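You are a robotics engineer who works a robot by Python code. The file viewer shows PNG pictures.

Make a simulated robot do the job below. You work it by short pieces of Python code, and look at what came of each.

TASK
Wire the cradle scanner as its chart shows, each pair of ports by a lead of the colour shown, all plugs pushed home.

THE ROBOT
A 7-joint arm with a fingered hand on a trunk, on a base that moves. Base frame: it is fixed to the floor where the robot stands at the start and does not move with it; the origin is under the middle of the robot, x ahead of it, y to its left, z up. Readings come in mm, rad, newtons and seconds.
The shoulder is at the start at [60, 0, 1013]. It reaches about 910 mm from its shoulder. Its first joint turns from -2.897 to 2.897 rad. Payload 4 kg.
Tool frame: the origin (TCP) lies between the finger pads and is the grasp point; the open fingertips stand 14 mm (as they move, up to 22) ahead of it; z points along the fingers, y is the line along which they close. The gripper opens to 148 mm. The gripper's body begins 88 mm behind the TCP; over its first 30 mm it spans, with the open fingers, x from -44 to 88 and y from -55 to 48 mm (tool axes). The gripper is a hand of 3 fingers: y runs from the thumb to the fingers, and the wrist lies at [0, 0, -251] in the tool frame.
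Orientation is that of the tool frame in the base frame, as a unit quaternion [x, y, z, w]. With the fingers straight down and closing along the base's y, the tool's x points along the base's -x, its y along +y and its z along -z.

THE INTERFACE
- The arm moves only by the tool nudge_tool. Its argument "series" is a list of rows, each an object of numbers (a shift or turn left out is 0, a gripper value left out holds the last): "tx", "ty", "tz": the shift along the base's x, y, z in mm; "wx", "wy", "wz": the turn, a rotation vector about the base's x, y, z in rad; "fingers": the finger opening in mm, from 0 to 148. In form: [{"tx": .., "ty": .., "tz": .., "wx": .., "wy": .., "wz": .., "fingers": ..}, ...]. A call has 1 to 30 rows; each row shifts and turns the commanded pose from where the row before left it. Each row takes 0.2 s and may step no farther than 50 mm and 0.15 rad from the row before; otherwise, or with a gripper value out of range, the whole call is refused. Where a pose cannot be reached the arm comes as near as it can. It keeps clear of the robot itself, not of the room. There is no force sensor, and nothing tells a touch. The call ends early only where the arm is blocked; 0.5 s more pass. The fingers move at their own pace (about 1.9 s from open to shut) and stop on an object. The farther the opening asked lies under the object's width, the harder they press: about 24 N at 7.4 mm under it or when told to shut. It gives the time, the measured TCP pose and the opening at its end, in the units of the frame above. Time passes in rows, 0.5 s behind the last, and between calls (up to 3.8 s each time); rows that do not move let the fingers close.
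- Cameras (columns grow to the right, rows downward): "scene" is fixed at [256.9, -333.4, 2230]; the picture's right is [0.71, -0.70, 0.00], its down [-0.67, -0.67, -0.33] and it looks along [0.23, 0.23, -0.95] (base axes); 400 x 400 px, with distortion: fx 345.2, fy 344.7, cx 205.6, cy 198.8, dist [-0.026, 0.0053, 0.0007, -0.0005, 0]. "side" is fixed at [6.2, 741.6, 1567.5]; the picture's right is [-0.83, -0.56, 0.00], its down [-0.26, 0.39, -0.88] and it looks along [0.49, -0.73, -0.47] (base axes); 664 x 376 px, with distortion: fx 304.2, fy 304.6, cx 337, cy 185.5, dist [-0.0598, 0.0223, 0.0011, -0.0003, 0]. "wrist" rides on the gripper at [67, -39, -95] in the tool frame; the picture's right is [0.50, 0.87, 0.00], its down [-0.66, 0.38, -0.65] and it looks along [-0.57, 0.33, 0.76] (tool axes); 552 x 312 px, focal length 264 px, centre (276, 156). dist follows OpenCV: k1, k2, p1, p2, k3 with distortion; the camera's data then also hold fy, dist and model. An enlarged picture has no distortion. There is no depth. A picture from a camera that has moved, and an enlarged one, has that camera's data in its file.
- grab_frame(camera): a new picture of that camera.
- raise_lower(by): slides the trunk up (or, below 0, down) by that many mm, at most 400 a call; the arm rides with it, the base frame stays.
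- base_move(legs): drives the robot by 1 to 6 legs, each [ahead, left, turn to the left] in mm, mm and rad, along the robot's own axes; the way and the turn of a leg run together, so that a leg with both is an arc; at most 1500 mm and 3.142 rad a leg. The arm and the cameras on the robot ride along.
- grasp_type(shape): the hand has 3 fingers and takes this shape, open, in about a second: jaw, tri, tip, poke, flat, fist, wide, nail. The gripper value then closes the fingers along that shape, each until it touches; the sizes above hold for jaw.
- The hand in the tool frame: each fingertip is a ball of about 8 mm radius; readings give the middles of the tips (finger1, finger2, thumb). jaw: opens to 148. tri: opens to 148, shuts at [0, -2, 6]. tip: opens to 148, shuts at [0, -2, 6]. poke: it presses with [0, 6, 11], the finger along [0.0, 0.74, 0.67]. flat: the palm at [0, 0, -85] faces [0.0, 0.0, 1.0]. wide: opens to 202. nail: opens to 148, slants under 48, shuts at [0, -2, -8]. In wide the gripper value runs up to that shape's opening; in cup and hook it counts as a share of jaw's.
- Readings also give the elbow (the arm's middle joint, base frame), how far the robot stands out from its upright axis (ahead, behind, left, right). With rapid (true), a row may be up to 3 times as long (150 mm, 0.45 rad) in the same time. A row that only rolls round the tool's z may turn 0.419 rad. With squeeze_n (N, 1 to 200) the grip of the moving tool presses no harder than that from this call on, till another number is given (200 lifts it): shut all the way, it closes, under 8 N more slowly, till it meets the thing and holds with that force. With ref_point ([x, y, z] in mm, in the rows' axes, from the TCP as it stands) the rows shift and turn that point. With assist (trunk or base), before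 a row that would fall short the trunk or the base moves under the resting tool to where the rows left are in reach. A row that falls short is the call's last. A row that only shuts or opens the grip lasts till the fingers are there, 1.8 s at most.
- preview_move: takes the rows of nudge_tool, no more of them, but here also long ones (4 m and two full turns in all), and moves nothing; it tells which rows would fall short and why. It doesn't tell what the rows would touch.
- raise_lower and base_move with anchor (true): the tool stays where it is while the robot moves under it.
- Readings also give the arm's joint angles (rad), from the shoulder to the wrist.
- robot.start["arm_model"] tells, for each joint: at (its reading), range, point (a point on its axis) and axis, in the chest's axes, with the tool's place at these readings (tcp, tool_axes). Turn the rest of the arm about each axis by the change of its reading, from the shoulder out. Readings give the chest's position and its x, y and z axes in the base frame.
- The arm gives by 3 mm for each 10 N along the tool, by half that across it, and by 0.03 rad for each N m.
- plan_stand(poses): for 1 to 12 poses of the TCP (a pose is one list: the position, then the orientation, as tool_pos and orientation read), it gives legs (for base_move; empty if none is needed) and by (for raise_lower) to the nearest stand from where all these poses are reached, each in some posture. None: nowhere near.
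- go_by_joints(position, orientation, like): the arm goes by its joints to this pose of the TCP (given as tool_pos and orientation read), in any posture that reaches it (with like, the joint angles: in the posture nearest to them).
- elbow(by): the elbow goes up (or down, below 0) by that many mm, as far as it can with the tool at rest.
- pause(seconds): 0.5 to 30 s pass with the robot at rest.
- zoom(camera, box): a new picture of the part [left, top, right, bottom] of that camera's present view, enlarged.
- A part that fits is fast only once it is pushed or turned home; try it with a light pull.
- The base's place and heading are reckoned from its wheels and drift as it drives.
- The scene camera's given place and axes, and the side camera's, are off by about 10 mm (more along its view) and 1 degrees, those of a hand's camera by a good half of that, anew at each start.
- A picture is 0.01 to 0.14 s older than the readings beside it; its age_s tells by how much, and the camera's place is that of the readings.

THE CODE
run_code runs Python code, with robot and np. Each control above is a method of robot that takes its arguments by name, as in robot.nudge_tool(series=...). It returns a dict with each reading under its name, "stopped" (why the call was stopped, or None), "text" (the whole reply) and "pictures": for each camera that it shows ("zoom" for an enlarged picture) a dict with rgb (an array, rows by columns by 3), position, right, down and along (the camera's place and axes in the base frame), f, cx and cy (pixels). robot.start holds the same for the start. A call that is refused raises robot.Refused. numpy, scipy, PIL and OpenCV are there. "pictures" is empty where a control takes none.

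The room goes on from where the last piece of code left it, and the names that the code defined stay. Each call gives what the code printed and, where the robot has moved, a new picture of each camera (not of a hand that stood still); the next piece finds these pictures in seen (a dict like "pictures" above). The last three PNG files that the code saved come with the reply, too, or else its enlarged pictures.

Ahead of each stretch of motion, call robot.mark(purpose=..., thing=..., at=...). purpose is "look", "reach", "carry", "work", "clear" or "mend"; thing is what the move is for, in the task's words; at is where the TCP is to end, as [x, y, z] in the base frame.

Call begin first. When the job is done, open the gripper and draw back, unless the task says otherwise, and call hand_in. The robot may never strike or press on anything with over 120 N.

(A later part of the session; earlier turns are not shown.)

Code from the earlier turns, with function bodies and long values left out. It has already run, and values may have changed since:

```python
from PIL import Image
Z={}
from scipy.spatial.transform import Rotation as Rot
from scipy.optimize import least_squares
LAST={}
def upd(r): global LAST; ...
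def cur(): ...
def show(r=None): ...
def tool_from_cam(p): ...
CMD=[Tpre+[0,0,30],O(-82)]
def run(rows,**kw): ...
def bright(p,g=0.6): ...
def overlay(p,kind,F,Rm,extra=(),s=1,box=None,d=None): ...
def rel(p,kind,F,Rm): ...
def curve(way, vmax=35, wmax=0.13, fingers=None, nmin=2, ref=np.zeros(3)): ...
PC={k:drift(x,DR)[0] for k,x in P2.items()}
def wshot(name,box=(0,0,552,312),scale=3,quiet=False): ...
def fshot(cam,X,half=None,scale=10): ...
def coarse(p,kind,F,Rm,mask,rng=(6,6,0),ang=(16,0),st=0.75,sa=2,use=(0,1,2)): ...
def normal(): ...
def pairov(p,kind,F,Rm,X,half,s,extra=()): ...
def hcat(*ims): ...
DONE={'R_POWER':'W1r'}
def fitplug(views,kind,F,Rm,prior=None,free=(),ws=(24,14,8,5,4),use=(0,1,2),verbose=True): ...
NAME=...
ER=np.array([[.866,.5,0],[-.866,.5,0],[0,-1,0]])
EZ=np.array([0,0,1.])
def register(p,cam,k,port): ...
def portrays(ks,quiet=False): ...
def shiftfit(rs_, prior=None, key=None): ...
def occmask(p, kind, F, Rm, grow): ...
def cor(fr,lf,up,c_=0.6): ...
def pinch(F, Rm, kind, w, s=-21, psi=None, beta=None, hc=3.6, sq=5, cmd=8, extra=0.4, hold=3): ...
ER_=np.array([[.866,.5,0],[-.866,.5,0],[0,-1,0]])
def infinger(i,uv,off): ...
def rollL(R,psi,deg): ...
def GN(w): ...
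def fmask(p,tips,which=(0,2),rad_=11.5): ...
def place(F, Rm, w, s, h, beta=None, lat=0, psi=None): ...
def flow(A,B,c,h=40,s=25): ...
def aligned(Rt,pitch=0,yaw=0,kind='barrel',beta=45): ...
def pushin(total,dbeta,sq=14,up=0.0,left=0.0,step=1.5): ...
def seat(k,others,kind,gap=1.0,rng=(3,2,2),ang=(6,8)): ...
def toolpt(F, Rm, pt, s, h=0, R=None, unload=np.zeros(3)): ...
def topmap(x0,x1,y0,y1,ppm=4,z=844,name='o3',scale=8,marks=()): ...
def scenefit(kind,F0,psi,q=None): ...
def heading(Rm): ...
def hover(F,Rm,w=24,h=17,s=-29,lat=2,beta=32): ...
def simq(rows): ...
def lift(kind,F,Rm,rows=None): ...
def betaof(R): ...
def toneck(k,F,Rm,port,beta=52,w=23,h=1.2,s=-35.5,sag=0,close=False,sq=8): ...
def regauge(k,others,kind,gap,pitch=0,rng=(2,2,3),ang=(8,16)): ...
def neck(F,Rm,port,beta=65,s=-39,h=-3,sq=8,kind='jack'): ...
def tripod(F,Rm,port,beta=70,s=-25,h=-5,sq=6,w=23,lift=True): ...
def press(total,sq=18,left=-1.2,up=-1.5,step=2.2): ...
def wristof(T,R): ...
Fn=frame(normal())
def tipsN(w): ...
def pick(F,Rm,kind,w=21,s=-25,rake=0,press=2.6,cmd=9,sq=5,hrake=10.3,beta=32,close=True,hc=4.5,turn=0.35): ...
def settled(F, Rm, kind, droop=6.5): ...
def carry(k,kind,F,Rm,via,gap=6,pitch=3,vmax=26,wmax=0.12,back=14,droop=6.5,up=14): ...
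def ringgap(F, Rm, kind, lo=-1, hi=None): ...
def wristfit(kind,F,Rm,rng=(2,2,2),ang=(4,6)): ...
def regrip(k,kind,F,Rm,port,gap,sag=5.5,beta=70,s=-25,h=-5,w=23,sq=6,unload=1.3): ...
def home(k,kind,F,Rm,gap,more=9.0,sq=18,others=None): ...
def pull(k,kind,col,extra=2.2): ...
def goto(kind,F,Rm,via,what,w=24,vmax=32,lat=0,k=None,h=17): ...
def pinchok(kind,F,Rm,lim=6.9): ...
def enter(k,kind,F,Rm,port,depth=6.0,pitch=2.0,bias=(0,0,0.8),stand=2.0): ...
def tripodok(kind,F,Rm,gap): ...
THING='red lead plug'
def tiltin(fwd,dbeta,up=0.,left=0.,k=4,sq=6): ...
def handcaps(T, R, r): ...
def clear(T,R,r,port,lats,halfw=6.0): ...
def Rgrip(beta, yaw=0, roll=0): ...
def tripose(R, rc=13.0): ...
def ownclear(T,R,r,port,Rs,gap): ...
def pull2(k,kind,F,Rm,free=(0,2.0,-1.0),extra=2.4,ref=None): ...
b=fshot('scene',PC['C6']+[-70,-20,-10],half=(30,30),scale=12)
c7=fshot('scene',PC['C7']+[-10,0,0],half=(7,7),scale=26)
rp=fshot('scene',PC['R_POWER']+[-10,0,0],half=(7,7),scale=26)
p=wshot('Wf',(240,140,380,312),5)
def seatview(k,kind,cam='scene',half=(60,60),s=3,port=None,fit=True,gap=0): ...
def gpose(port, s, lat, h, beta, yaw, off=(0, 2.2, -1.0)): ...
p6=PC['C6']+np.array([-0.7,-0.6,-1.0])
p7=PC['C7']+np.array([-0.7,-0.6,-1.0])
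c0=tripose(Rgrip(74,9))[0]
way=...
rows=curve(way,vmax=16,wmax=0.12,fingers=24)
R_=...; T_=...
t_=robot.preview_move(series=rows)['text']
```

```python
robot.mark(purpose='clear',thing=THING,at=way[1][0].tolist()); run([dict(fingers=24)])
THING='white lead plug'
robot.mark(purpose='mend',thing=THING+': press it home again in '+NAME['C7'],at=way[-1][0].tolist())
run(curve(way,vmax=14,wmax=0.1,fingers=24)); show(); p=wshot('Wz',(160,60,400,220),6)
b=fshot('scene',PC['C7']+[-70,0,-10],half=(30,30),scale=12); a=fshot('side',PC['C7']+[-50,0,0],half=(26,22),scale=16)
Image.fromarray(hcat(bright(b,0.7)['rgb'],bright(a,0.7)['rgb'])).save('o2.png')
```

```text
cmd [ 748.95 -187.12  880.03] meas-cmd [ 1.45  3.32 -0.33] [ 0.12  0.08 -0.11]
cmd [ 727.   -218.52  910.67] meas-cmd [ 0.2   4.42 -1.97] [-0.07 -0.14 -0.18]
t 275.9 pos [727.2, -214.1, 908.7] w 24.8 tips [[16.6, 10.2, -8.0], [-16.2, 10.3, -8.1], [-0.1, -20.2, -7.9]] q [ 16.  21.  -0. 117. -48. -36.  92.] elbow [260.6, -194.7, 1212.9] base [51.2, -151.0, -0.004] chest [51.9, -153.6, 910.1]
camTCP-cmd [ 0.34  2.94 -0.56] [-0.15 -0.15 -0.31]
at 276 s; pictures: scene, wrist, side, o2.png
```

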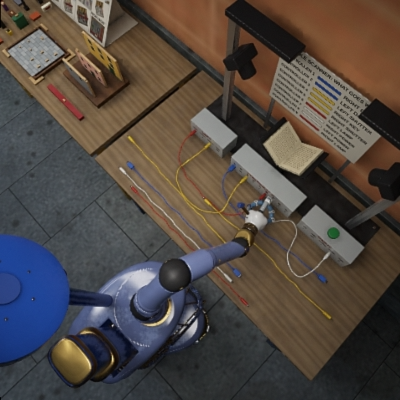

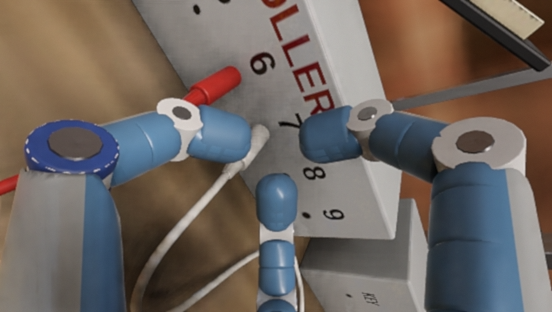

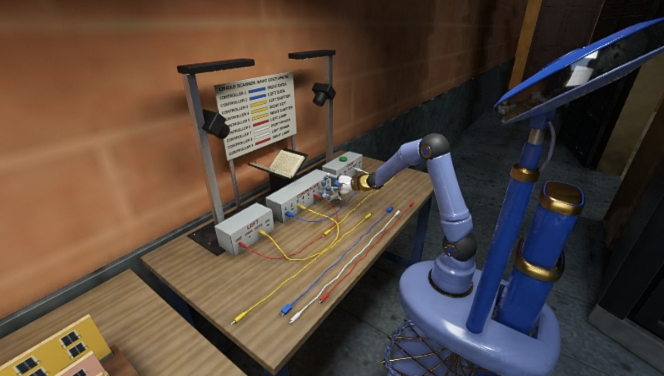

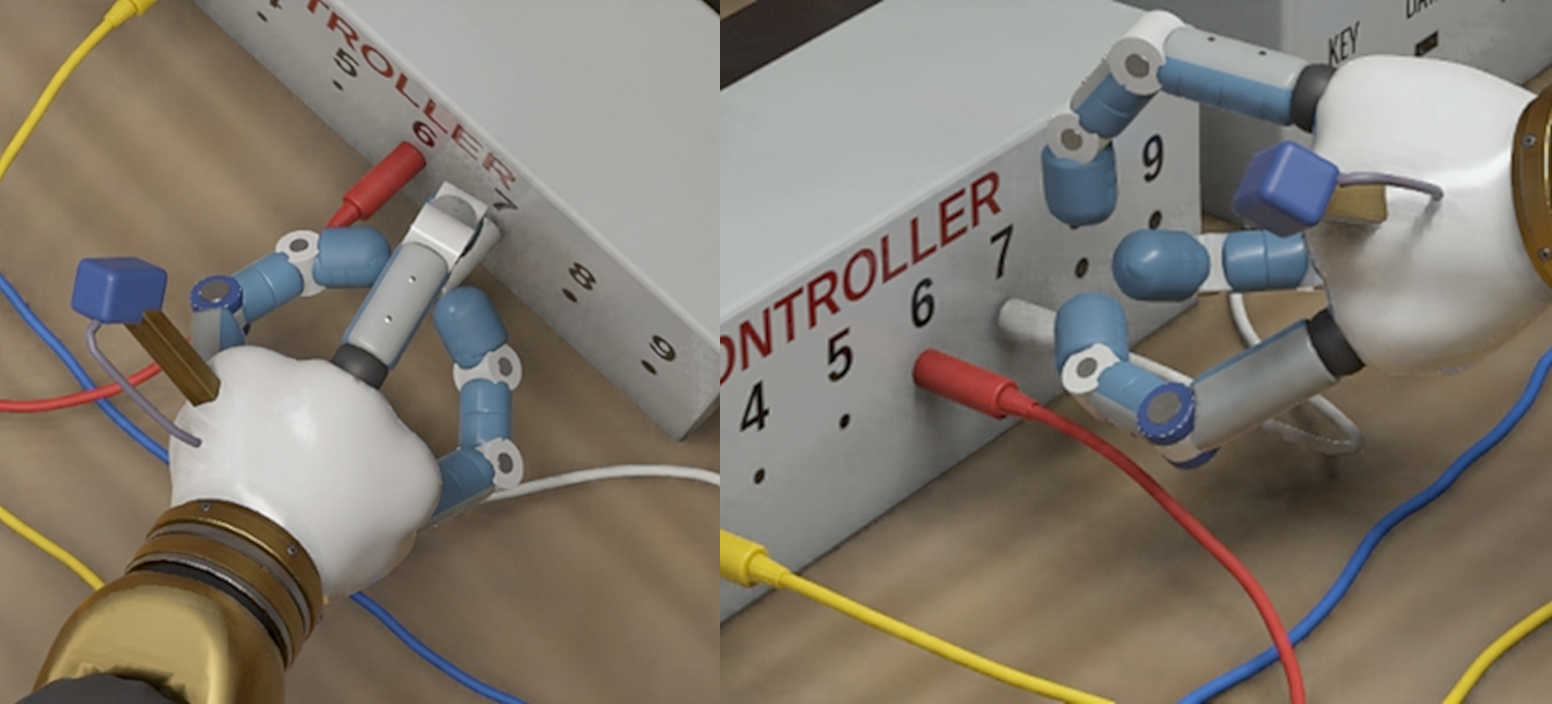

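```python
rs_=portrays(['C5','C8','C9']); sh,_=shiftfit(rs_,prior=(np.array([-0.5,0,-0.5]),2.),key='C7'); p7=PC['C7']+sh; p6=PC['C6']+sh; print(sh)
p=Z['Wz']; m=fmask(p,LAST['fingertips'])
F,Rm=fitplug([(p,m,1)],'barrel',p7-normal()*1.2,Fn.copy(),prior=lambda F,R:np.r_[((F-p7)@Fn)[2]*2,np.degrees(Rot.from_matrix(Fn.T@R).as_rotvec())*0.5],ws=(12,8,5,4),use=(0,2))
print((F-p7)@Fn,np.degrees(Rm[:,0]@Fn)[1:])
Image.fromarray(overlay(p,'barrel',F,Rm,extra=[[p7],[p6]],s=0.8)).save('o1.png')
T,R=tool_from_cam(p); off=(T+cur()[0])/2-CMD[0]; offc=T-CMD[0]; print(off,offc)
s0=-26.5-tripose(Rgrip(74,-9))[2][:,0].min()
way=[gpose(p7,s0-14,0,14,72,-16,offc),gpose(p7,s0-10,0,2,74,-16,offc),gpose(p7,s0-5,0,-0.5,74,-12,offc),gpose(p7,s0-1.5,0,-0.5,74,-9,offc)]
rows=curve(way,vmax=9,wmax=0.08)
T_,R_=CMD[0].copy(),CMD[1].copy()
for r in rows:
    T_=T_+[r['tx'],r['ty'],r['tz']]; R_=Rot.from_rotvec([r['wx'],r['wy'],r['wz']]).as_matrix()@R_
    print(clear(T_+offc,R_,19.9,p7,[0,36]))
print(simq(rows)[[3,-1]].round(0))
```

```text
C5 q 1.0 grow 0.08 on z [-2.04 -1.84  0.  ] 
   C8 q 0.38 grow 0.43 on z [-1.94 -1.6   0.  ] DROP
   C9 q 1.0 grow 0.03 on z [-1.23 -2.05  0.  ] 
[-1.6  -1.79 -0.02]
fit n 75 med 0.06 in 0.95 {}
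[-1.09  0.4   0.43] [1.14 0.28]
[ 0.27  3.68 -1.26] [ 0.34  2.94 -0.56]
{0: np.float64(12.9), 36: np.float64(13.0), 'table': np.float64(40.9), 'panel': np.float64(24.9)}
{0: np.float64(7.9), 36: np.float64(8.9), 'table': np.float64(32.8), 'panel': np.float64(23.7)}
{0: np.float64(4.3), 36: np.float64(6.5), 'table': np.float64(24.8), 'panel': np.float64(22.3)}
{0: np.float64(3.3), 36: np.float64(6.1), 'table': np.float64(15.7), 'panel': np.float64(20.7)}
{0: np.float64(4.6), 36: np.float64(6.6), 'table': np.float64(10.1), 'panel': np.float64(17.7)}
{0: np.float64(4.5), 36: np.float64(5.4), 'table': np.float64(8.8), 'panel': np.float64(12.6)}
{0: np.float64(4.5), 36: np.float64(4.0), 'table': np.float64(8.9), 'panel': np.float64(10.3)}
[[ 18.  27.  -1. 116. -49. -45.  88.]
 [ 13.  28.  -2. 117. -33. -43.  80.]]
at 276 s; pictures: o1.png
```

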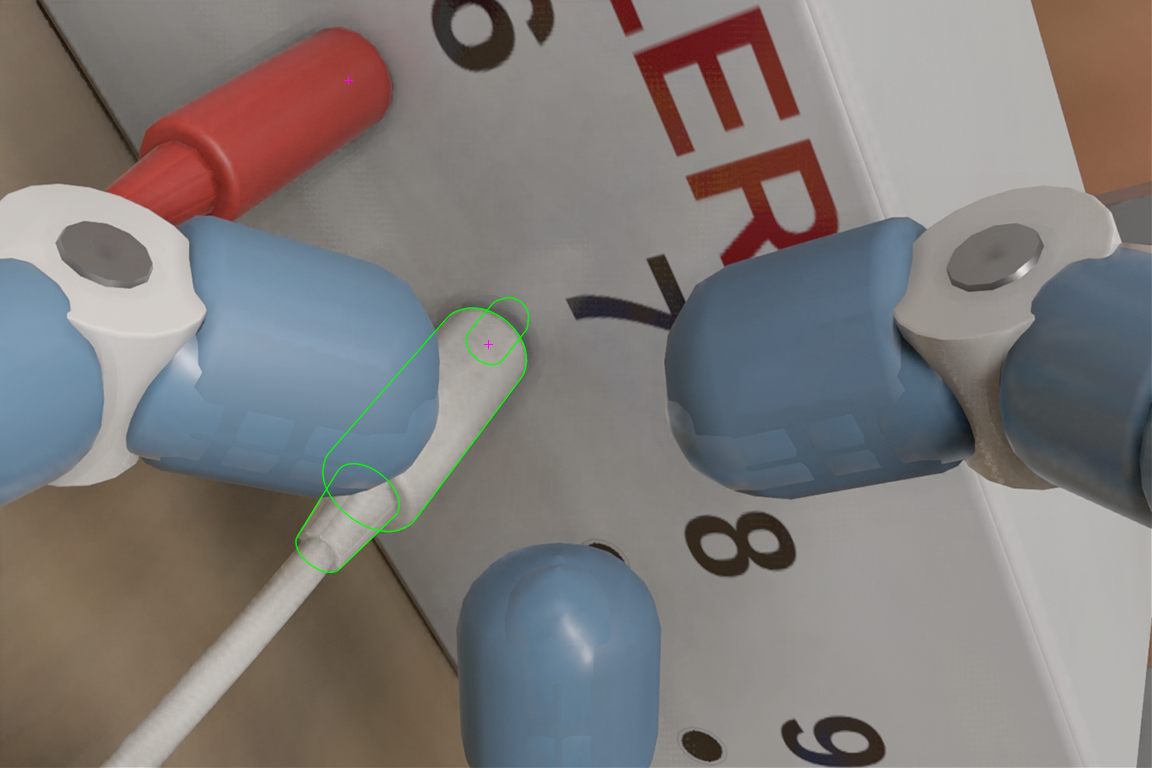

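```python
robot.mark(purpose='mend',thing=THING+': press it home again in '+NAME['C7'],at=(way[-1][0]+normal()*4).tolist())
run(rows+[dict(fingers=0)],squeeze_n=6); show(); p=wshot('Wz',(160,60,400,220),6); T,R=tool_from_cam(p)
c=tripose(Rgrip(74,-9))[0]
F,Rm,port,gap=wristfit('barrel',T+R@c+Fn@[-s0,0,0],Fn.copy(),rng=(3,2,2),ang=(4,4)); print((F-p7)@Fn)
b=fshot('scene',PC['C7']+[-50,10,-10],half=(22,22),scale=11); a=fshot('side',PC['C7']+[-30,10,0],half=(20,15),scale=16)
Image.fromarray(hcat(bright(b,0.7)['rgb'],bright(a,0.7)['rgb'])).save('o2.png')
```

```text
cmd [ 743.7  -221.47  878.21] meas-cmd [-3.6   3.17 -1.51] [ 0.15 -0.03  0.49]
t 279.0 pos [740.1, -218.3, 876.7] w 13.2 tips [[11.6, 4.6, -8.9], [-9.2, 5.0, -8.9], [0.1, -15.7, -8.7]] q [ 12.  28.  -3. 118. -34. -44.  81.] elbow [298.2, -194.0, 1193.4] base [51.2, -151.0, -0.004] chest [53.4, -154.2, 910.6]
camTCP-cmd [-3.86  3.6   1.12] [-0.03  0.12  0.5 ]
fit n 86 med 1.4 in 0.52 {}
rim: score 0.02 gap 9.9 offset -0.2 0.4
yaw,pitch [4.69 1.96]
[[-21.83   2.44  15.35]
 [-26.44  -8.68  -1.61]
 [-28.85  13.78  -3.8 ]]
[-3.87  2.43 -1.13]
at 279 s; pictures: scene, wrist, side, o1.png, o2.png
```

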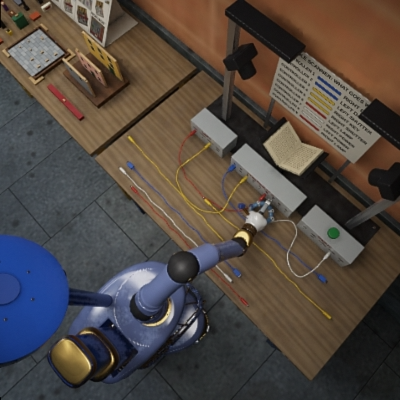

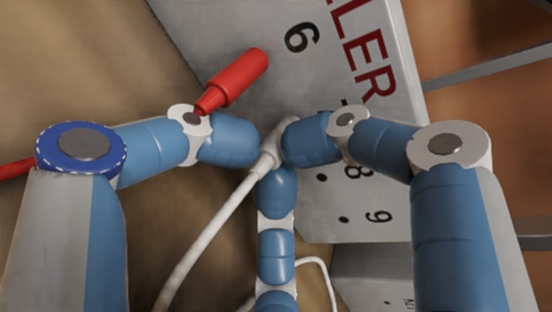

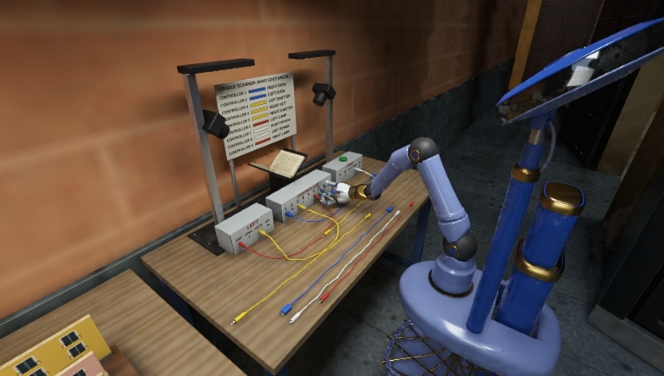

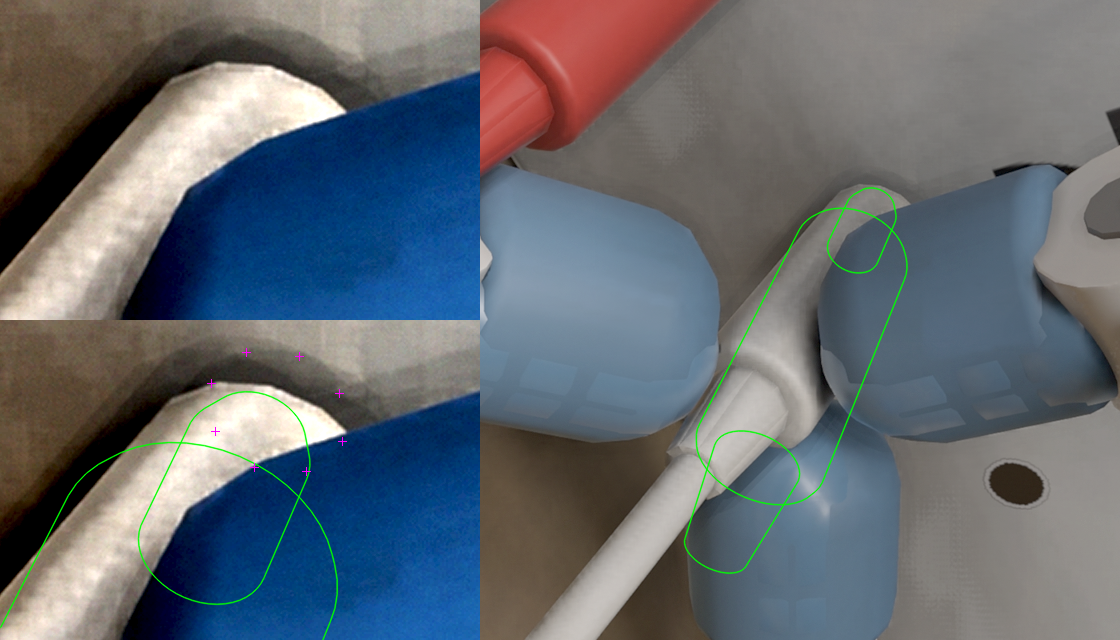

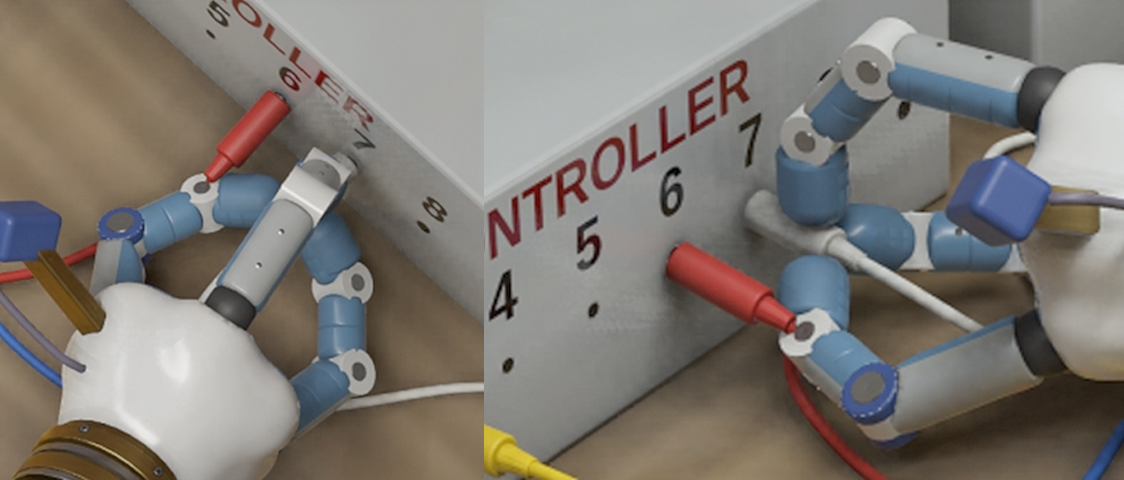

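```python
robot.mark(purpose='mend',thing='free the red cord from under the thumb',at=(CMD[0]+[-55,0,55]).tolist())
run([dict(fingers=20,tx=-2.5)])
way=[gpose(p7,s0-13,-1,1,74,-13,offc),gpose(p7,s0-20,-1,14,72,-14,offc),gpose(p7,s0-38,0,42,68,-8,offc),gpose(p7,-82,0,58,62,0,offc)]
rows=curve(way,vmax=17,wmax=0.1); print(len(rows)); run(rows); show()
Image.fromarray(hcat(seatview('C6','barrel'),seatview('C7','barrel'),seatview('C6','barrel','side',half=(60,45),s=4),)).save('o2.png')
```

```text
cmd [ 741.2  -221.47  878.21] meas-cmd [-1.8   1.97 -1.31] [0.04 0.03 0.41]
7
cmd [ 685.99 -222.03  935.86] meas-cmd [-1.39  2.03 -0.96] [-0.05 -0.12 -0.03]
t 281.4 pos [684.6, -220.0, 934.9] w 21.1 tips [[16.3, 8.7, -8.5], [-15.8, 9.0, -7.5], [0.0, -18.2, -7.7]] q [  8.   9.  -2. 122. -33. -15.  88.] elbow [202.3, -169.5, 1240.2] base [51.2, -151.0, -0.004] chest [53.7, -154.4, 911.8]
fit n 76 med 0.14 in 1.0 {}
C6 scene face [-1.07 -0.16 -0.03] yaw,pitch [1.72 0.3 ]
fit n 67 med 0.36 in 0.94 {}
C7 scene face [-1.7   0.25  0.01] yaw,pitch [-2.76 -0.18]
fit n 63 med 0.16 in 1.0 {}
C6 side face [-1.43  0.12 -0.18] yaw,pitch [-3.31  0.81]
at 281 s; pictures: scene, wrist, side, o2.png
```

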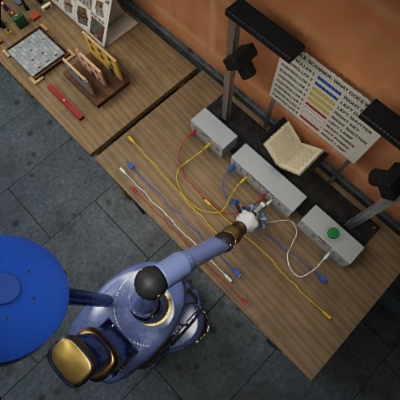

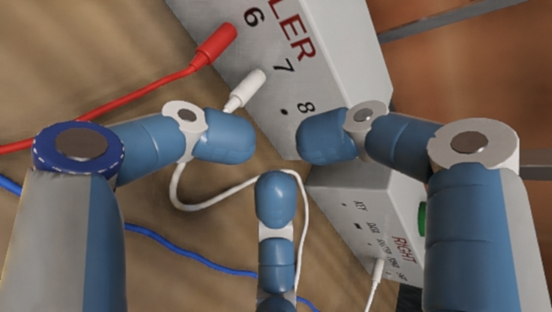

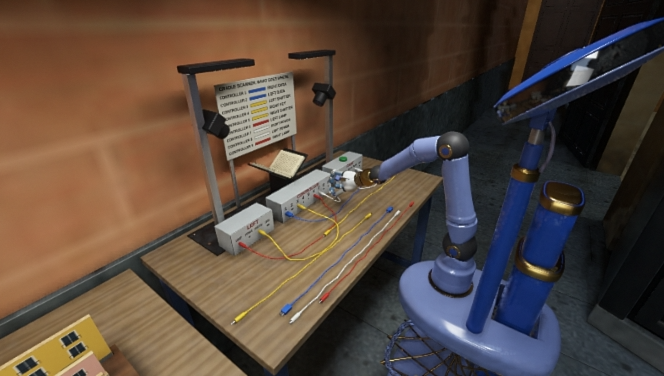

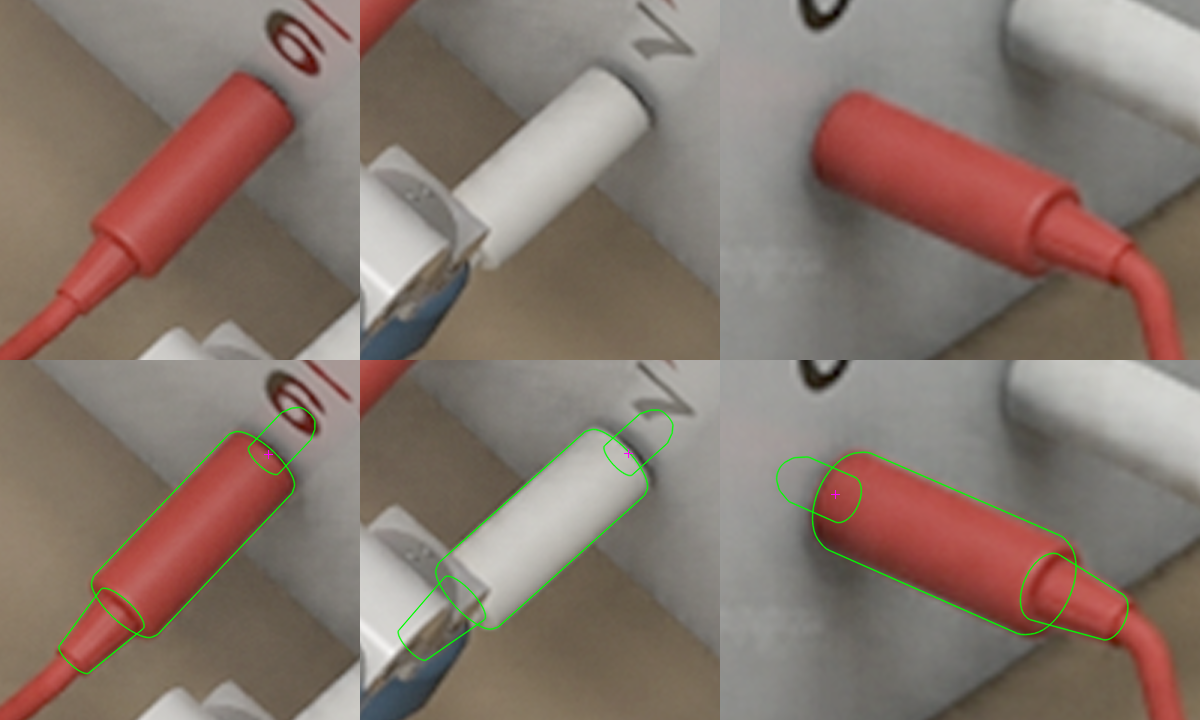

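```python
robot.mark(purpose='mend',thing='white lead plug: press it home again in '+NAME['C7'],at=(p7+[-28,0,0]).tolist())
r=upd(robot.grasp_type(shape='jaw')); show()
for k in('W0','W1','W2','W3','W4','W4z','W5z','W6z','W7z','Wf0'):
    rd=Z[k].get('rd'); print(k,Z[k]['rgb'].shape,None if rd is None else (rd.get('width'),rd.get('fingertips')))
print(ER,EZ)
```

```text
t 282.3 pos [684.9, -219.8, 935.0] w 144.8 tips [[70.6, 39.8, 7.1], [-69.4, 40.5, 7.0], [0.0, -80.1, 6.8]] q [  8.   9.  -2. 122. -33. -15.  88.] elbow [200.3, -169.4, 1238.0] base [51.2, -151.0, -0.004] chest [53.7, -154.3, 911.8]
W0 (936, 1656, 3) None
W1 (486, 1200, 3) None
W2 (936, 1656, 3) (147.7, [[70.8, 40.8, 6.1], [-70.8, 41.3, 6.7], [0.1, -82.2, 6.2]])
W3 (624, 1104, 3) (147.7, [[70.8, 40.8, 6.1], [-70.8, 41.3, 6.7], [0.1, -82.2, 6.2]])
W4 (936, 1656, 3) (41.6, [[21.5, 13.8, 5.5], [-22.3, 13.2, 6.3], [-0.5, -32.2, 5.4]])
W4z (900, 1440, 3) (41.6, [[21.5, 13.8, 5.5], [-22.3, 13.2, 6.3], [-0.5, -32.2, 5.4]])
W5z (900, 1440, 3) (27.2, [[13.8, 8.2, 4.3], [-13.9, 8.3, 4.6], [-0.8, -19.7, 4.9]])
W6z (900, 1440, 3) (35.7, [[22.0, 13.4, 5.7], [-22.0, 13.1, 6.5], [0.0, -25.2, 5.6]])
W7z (900, 1440, 3) (4.7, [[5.9, 2.5, 5.0], [-7.2, 3.9, 5.8], [0.3, -12.8, 5.2]])
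Wf0 (936, 1656, 3) (11.2, [[12.3, 7.5, 5.5], [-11.8, 6.4, 6.0], [-0.2, -13.1, 6.1]])
[[ 0.87  0.5   0.  ]
 [-0.87  0.5   0.  ]
 [ 0.   -1.    0.  ]] [0. 0. 1.]
at 282 s; pictures: scene, wrist, side
```

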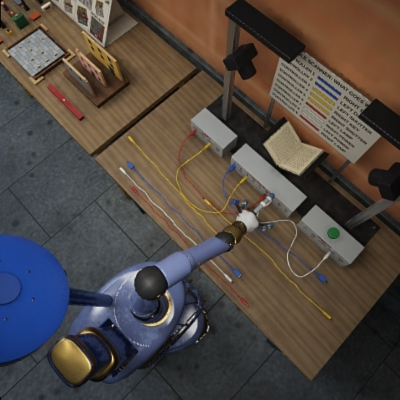

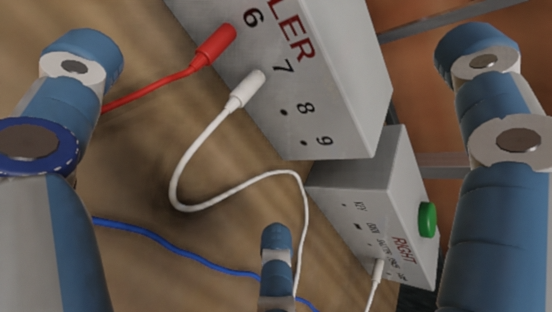

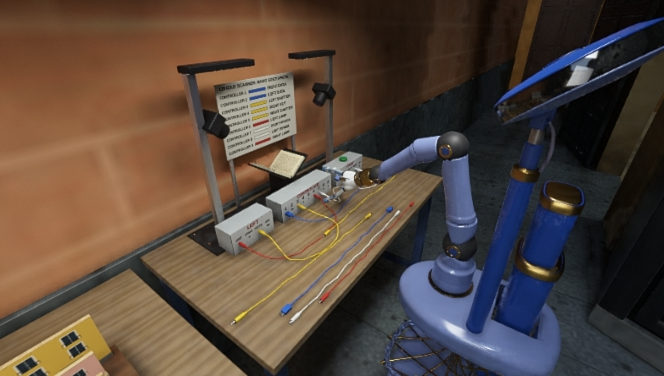

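```python
print(LAST.get('shape'))
Image.fromarray(Z['Wf0']['rgb']).resize((1104,624)).save('o1.png')
b=fshot('scene',PC['C6']+[-60,-10,-10],half=(30,30),scale=12); a=fshot('side',PC['C6']+[-50,0,-5],half=(30,22),scale=14)
Z['hS'],Z['hD']=b,a
Image.fromarray(hcat(bright(b,0.7)['rgb'],bright(a,0.7)['rgb'])).save('o2.png')
p=wshot('Wf',(0,0,552,312),3); Image.fromarray(p['rgb']).resize((1104,624)).save('o3.png')
```

```text
jaw
camTCP-cmd [-1.43  2.93 -0.63] [-0.14 -0.05 -0.02]
at 282 s; pictures: o1.png, o2.png, o3.png
```

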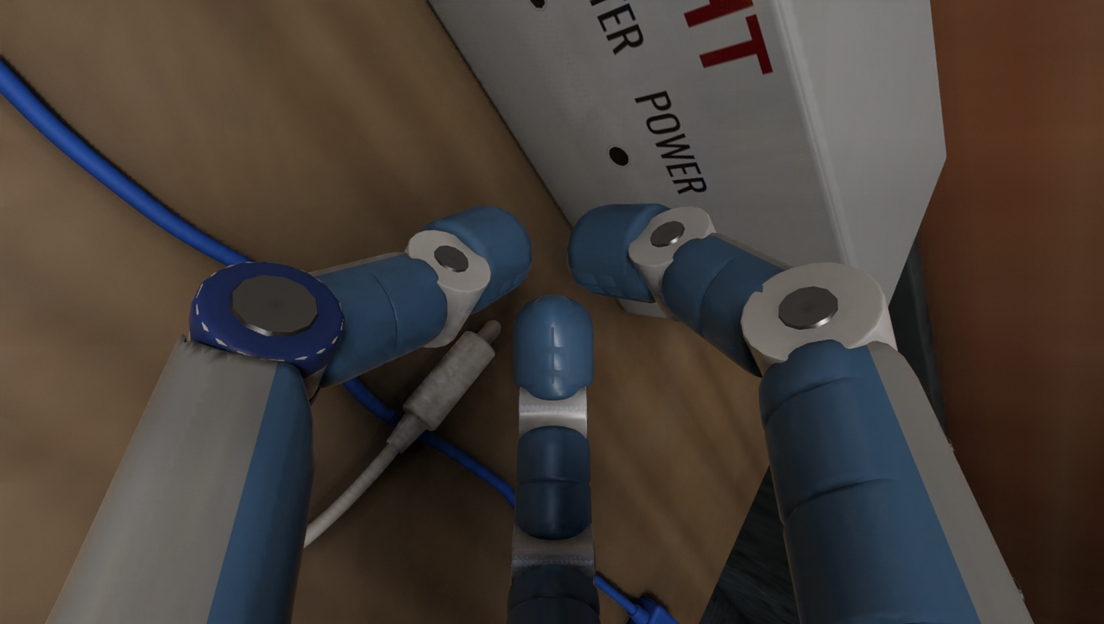

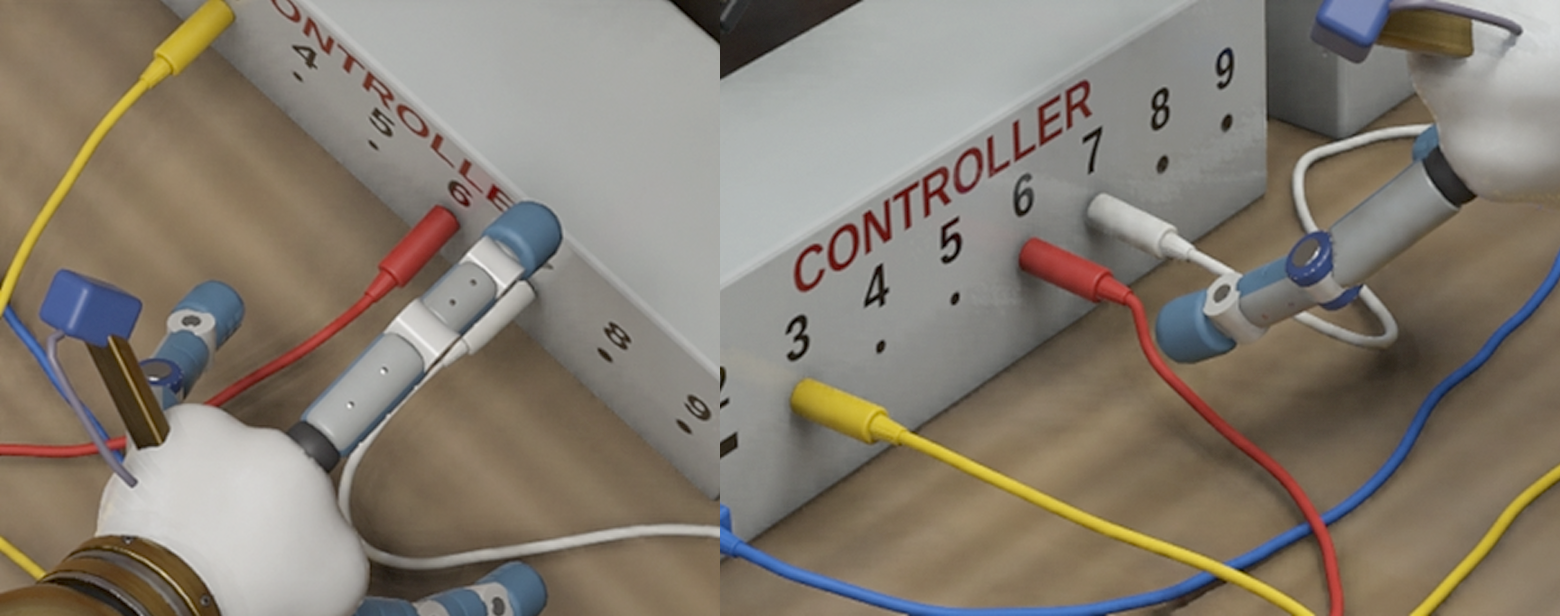

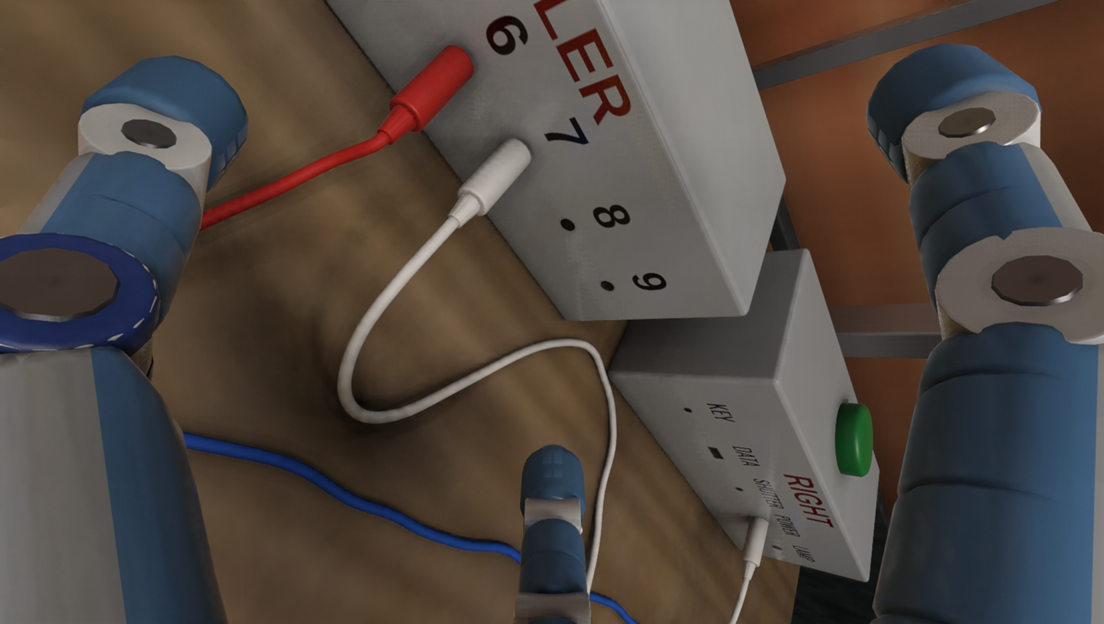

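```python
def ztip(shape=None): return -8. if (shape or LAST['shape'])=='nail' else 6.
def handcaps(T,R,r,shape=None):
    shape=shape or LAST['shape']; out=[]
    for i in range(3):
        e=ER_[i]; b=e*36+[0,0,-90.]
        if shape=='nail': t=e*r+[0,0,-8.]; j3=e*(r+23)+[0,0,-17.]; j2=e*(57.5+0.45*(r-14.2))+[0,0,-44.]
        else: t=e*r+[0,0,6.]; j3=e*(r+15)+[0,0,-12.]; j2=e*(47+0.55*(r-13.5))+[0,0,-41.]
        out+=[(t,t+(j3-t)*0.3,8.3),(t+(j3-t)*0.3,j3,9.6),(j3,j2,9.3),(j2,j2,12.),(j2,b,10.)]
    out+=[(np.array([0,0,-135.]),np.array([0,0,-135.]),50),(np.array([0,0,-130.]),np.array([0,0,-260.]),42),(np.array([55,-32,-110.]),np.array([78,-45,-103.]),16)]
    P=[];Rr=[];I=[]
    for j,(a,b,r_) in enumerate(out):
        for f in np.linspace(0,1,1+int(np.linalg.norm(b-a)/3)): P.append(T+R@(a+(b-a)*f)); Rr.append(r_); I.append(j)
    return np.array(P),np.array(Rr),np.array(I)
def clear(T,R,r,port,lats,shape=None,usb=()):
    P,Rr,I=handcaps(T,R,r,shape); Q=(P-port)@Fn; out={}
    for lat in lats:
        b1=b2=99
        for s_ in np.arange(-40,0,1.):
            rr=6.0 if s_>=-30 else 3.96-(-30-s_)*0.12; hw=3.0 if (s_>=-30 and lat in usb) else 0
            rad_=np.sqrt(np.maximum(np.abs(Q[:,1]-lat)-hw,0)**2+Q[:,2]**2); b1=min(b1,(np.sqrt((Q[:,0]-s_)**2+np.maximum(rad_-rr,0)**2)-Rr).min())
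        for s_ in np.arange(-120,-40,2.):
            u=-40-s_; b2=min(b2,(np.linalg.norm(Q-[s_,lat,-0.05*u-0.002*u*u],axis=1)-Rr-2.3).min())
        out[lat]=(round(float(b1),1),round(float(b2),1))
    out['table']=round(float((P[:,2]-Rr).min()-840),1)
    dz=np.maximum(Q[:,2]-52,0); out['panel']=round(float((np.sqrt(np.maximum(-Q[:,0],0)**2+dz**2)-Rr).min()),1)
    return out
def tripose(R,rc=13.0,shape=None):
    u=R.T@normal(); zt=ztip(shape)
    def f(x):
        c=np.array([x[0],x[1],zt]); t=ER_*x[2]+[0,0,zt]-c; return np.linalg.norm(t-np.outer(t@u,u),axis=1)-rc
    x=least_squares(f,[0,0,14.]).x; c=np.array([x[0],x[1],zt]); t=(ER_*x[2]+[0,0,zt]-c)@R.T@Fn
    return c,x[2],t
for b in(40,45,50,55,60,70):
    Rg=Rgrip(b,0,0); c,r_,t=tripose(Rg); s0=-26.0-t[:,0].min()
    print(b,'r',round(r_,1),'s',(t[:,0]+s0).round(0),'h',t[:,2].round(1),'\n   open',clear(port+normal()*(s0-1.5)-Rg@c,Rg,18.0,port,[-36]),'home',clear(port+normal()*s0-Rg@c,Rg,r_,port,[-36]))
print('nail pinch')
for b in(36,40,45,50):
    Rg=Rgrip(b,0,0); G=ER_[1:].mean(0)*14.2+[0,0,-8]
    print(b,[clear(port+Fn@[-25-g,0,7]-Rg@G,Rg,14.2,port,[-36,-45.5],'nail') for g in(4.5,)],'open',clear(port+Fn@[-29.5,0,7]-Rg@G,Rg,18,port,[-36,-45.5],'nail'))
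Rg=Rgrip(70,0,0); c,r_,t=tripose(Rg,shape='nail'); s0=-26.0-t[:,0].min()
print('nail tripod',clear(port+normal()*(s0-4.5)-Rg@c-[0,0,3],Rg,19.4,port,[-45.5],'nail'),clear(port+normal()*s0-Rg@c,Rg,r_,port,[-45.5],'nail'))
```

```text
40 r 14.9 s [ -9. -26. -26.] h [13.  -1.4 -1.4] 
   open {-36: (-0.9, -1.7), 'table': 29.1, 'panel': -1.6} home {-36: (0.8, 0.8), 'table': 30.1, 'panel': -0.7}
45 r 14.7 s [-10. -26. -26.] h [13.  -2.6 -2.6] 
   open {-36: (-1.6, -3.4), 'table': 27.8, 'panel': 0.6} home {-36: (-0.1, -0.7), 'table': 28.9, 'panel': 1.4}
50 r 14.4 s [-12. -26. -26.] h [13.  -3.6 -3.6] 
   open {-36: (-1.6, -5.3), 'table': 26.6, 'panel': 2.9} home {-36: (-0.4, -2.7), 'table': 27.9, 'panel': 3.7}
55 r 14.1 s [-14. -26. -26.] h [13.  -4.4 -4.4] 
   open {-36: (-1.2, -7.6), 'table': 25.5, 'panel': 4.8} home {-36: (-0.1, -5.0), 'table': 27.1, 'panel': 5.5}
60 r 13.9 s [-16. -26. -26.] h [13. -5. -5.] 
   open {-36: (-0.4, -9.9), 'table': 24.2, 'panel': 6.7} home {-36: (0.5, -7.6), 'table': 26.0, 'panel': 7.3}
70 r 13.4 s [-19. -26. -26.] h [13.  -5.9 -5.9] 
   open {-36: (1.6, -7.2), 'table': 21.1, 'panel': 10.8} home {-36: (2.3, -9.5), 'table': 22.3, 'panel': 10.8}
nail pinch
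36 [{-36: (-2.6, -3.3), -45.5: (3.6, 3.3), 'table': 37.4, 'panel': -9.6}] open {-36: (-3.9, -5.1), -45.5: (1.1, 0.2), 'table': 36.3, 'panel': -9.6}
40 [{-36: (-3.3, -4.2), -45.5: (3.1, 2.3), 'table': 36.7, 'panel': -8.2}] open {-36: (-4.6, -6.2), -45.5: (0.6, -0.5), 'table': 35.5, 'panel': -9.6}
45 [{-36: (-4.2, -5.3), -45.5: (2.6, 1.0), 'table': 35.4, 'panel': -5.1}] open {-36: (-5.4, -7.6), -45.5: (-0.0, -1.7), 'table': 34.1, 'panel': -7.7}
50 [{-36: (-4.9, -6.2), -45.5: (2.1, -0.6), 'table': 34.2, 'panel': -1.7}] open {-36: (-6.2, -8.9), -45.5: (-0.5, -3.2), 'table': 32.7, 'panel': -4.1}
nail tripod {-45.5: (9.4, -10.1), 'table': 9.4, 'panel': 12.2} {-45.5: (5.8, -10.3), 'table': 13.7, 'panel': 9.7}
at 282 s; pictures: none, as the robot has not moved
```

```python
def portnow(k,others,prior=(-0.8,-0.8,-0.4)):
    rs_=portrays(others); sh,_=shiftfit(rs_,prior=(np.array(prior,float),2.),key=k); print('shift',sh); return PC[k]+sh
def plugnow(k,kind,port,gap,pitch=0,free=False):
    p=Z['Wz']; m=fmask(p,LAST['fingertips']); Rs=Fn@Rot.from_euler('y',-pitch,degrees=True).as_matrix()
    F,Rm=coarse(p,kind,port-Rs[:,0]*gap,Rs,m,(2,2,1),(4,4),use=(0,2))
    F,Rm=fitplug([(p,m,1)],kind,F,Rm,prior=lambda F,R:np.r_[((F+R[:,0]*gap-port)@Fn)[1:]*[0.5,1.5],np.degrees(Rot.from_matrix(Rs.T@R).as_rotvec())*0.4],ws=(12,8,5,4),use=(0,2))
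    print('face',(F-port)@Fn,'yaw,pitch',np.degrees(Rm[:,0]@Fn)[1:]); print(rel(p,kind,F,Rm))
    Image.fromarray(overlay(p,kind,F,Rm,extra=[[port]],s=0.75)).save('o1.png'); return F,Rm
def twoviews(k,back=35):
    b=fshot('scene',PC[k]+[-back,0,-5],half=(20,20),scale=11); a=fshot('side',PC[k]+[-back*0.7,0,0],half=(19,14),scale=16)
    Image.fromarray(hcat(bright(b,0.7)['rgb'],bright(a,0.7)['rgb'])).save('o2.png')
offc=np.array([-0.5,2.6,-0.6]); p7=PC['C7']+[-1.2,-1.4,-0.3]
Rg=Rgrip(48,-5); c,r_,t=tripose(Rg); s0=-26.0-t[:,0].min(); print(t,s0)
way=[gpose(p7,s0-22,0,23,48,-5,offc)]
rows=curve(way,vmax=6,wmax=0.1,fingers=21,nmin=9); print(len(rows))
run(rows); show(); wshot('Wz',(160,60,400,220),6); p7=portnow('C7',['C5','C8','C9']); F,Rm=plugnow('C7','barrel',p7,1.7); twoviews('C7')
```

```text
[[ 11.58   1.27  12.94]
 [ -1.89 -12.57  -3.31]
 [ -4.09  12.57  -3.31]] -21.911024012620395
9
cmd [ 715.21 -221.71  909.65] meas-cmd [ 0.39  2.21 -1.15] [ 0.1  -0.18 -0.03]
t 284.6 pos [715.6, -219.5, 908.5] w 23.2 tips [[16.5, 10.3, 6.1], [-16.5, 8.9, 6.2], [0.0, -21.4, 6.0]] q [  -5.   18.  -18.  106. -118.  -18.  173.] elbow [246.8, -155.7, 1220.8] base [51.2, -151.0, -0.004] chest [53.7, -154.3, 911.3]
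camTCP-cmd [ 0.32  2.11 -0.43] [ 0.08 -0.2  -0.25]
   C8 q 0.44 grow -0.12 on z [-3.17 -1.4   0.  ] DROP
   C9 q 1.0 grow 0.05 on z [-2.06 -1.79  0.  ] 
shift [-1.98 -1.87 -0.09]
fit n 87 med 0.06 in 1.0 {}
face [-1.    1.02 -0.03] yaw,pitch [-2.25  5.73]
[[-22.26  -1.25  41.98]
 [-41.79 -18.77  21.92]
 [-46.75  15.37  21.95]]
at 285 s; pictures: scene, wrist, side, o1.png, o2.png
```

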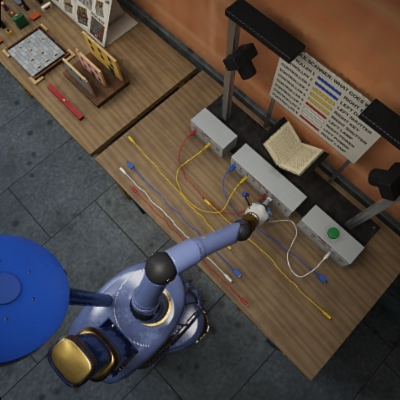

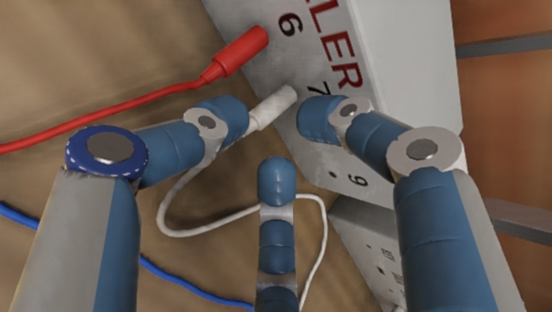

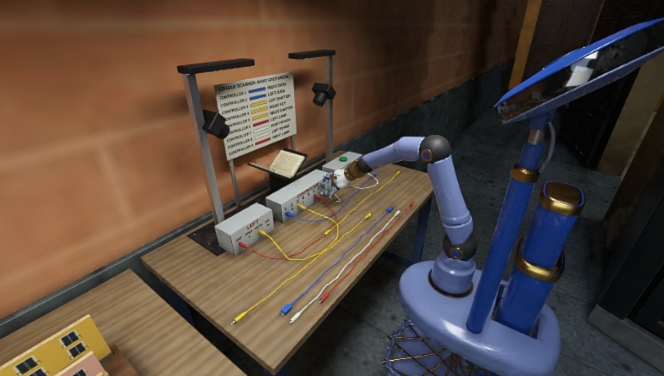

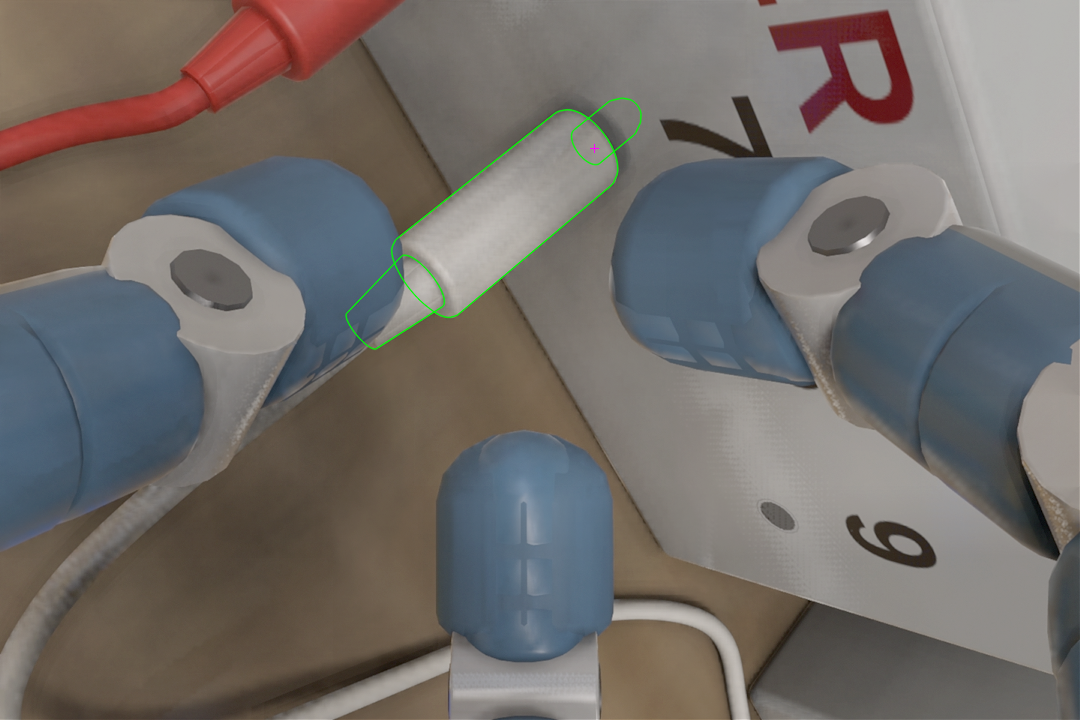

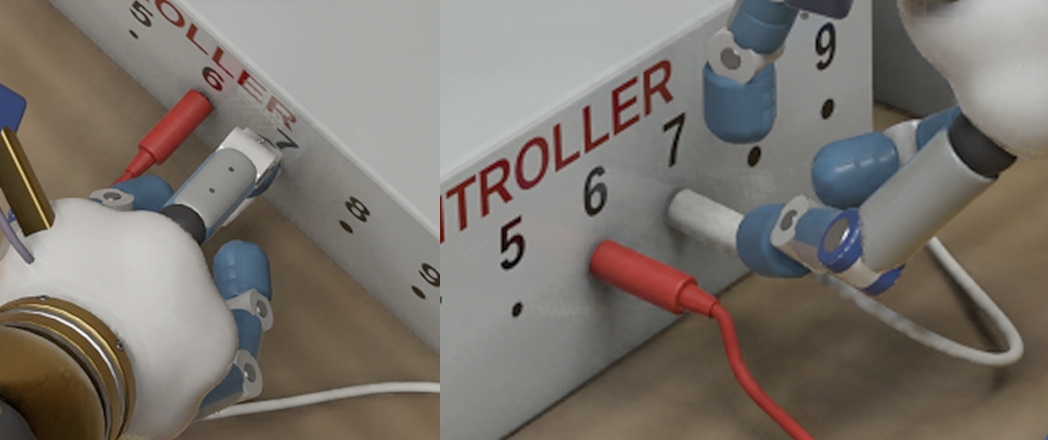

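```python
T,R=tool_from_cam(Z['Wz']); offc=T-CMD[0]
way=[gpose(p7,s0-7,1.4,5,48,-5,offc),gpose(p7,s0-1.2,1.4,-1.8,48,-5,offc)]
rows=curve(way,vmax=9,wmax=0.1)+[dict(fingers=0)]; print(robot.preview_move(series=rows)['text']); print(simq(rows)[-1].round(0))
run(rows,squeeze_n=6); show(); wshot('Wz',(160,60,400,220),6); F,Rm=plugnow('C7','barrel',p7+[0,1,0],1.3); twoviews('C7')
```

```text
every row is in reach
fingertips at the last pose, as now bent (base frame): [[751.0, -217.0, 893.0], [734.0, -234.0, 873.0], [731.0, -201.0, 872.0]]
[  -1.   22.  -14.  104. -113.  -17.  167.]
cmd [ 734.43 -220.63  884.89] meas-cmd [0.27 2.43 0.71] [ 0.05 -0.47 -0.3 ]
t 286.9 pos [734.7, -218.2, 885.6] w 12.5 tips [[13.2, 8.2, 7.0], [-10.9, 6.9, 6.4], [0.0, -14.1, 4.7]] q [  -2.   22.  -14.  104. -112.  -16.  166.] elbow [271.9, -159.5, 1210.7] base [51.3, -151.1, -0.004] chest [53.6, -154.3, 911.4]
camTCP-cmd [-0.58  1.62  0.91] [-0.08 -0.44 -0.32]
fit n 95 med 0.4 in 0.94 {}
face [-1.14 -0.28 -0.19] yaw,pitch [-2.68  2.06]
[[ -9.46   0.53  13.18]
 [-23.22 -12.22  -2.02]
 [-28.19  10.97  -1.55]]
at 287 s; pictures: scene, wrist, side, o1.png, o2.png
```

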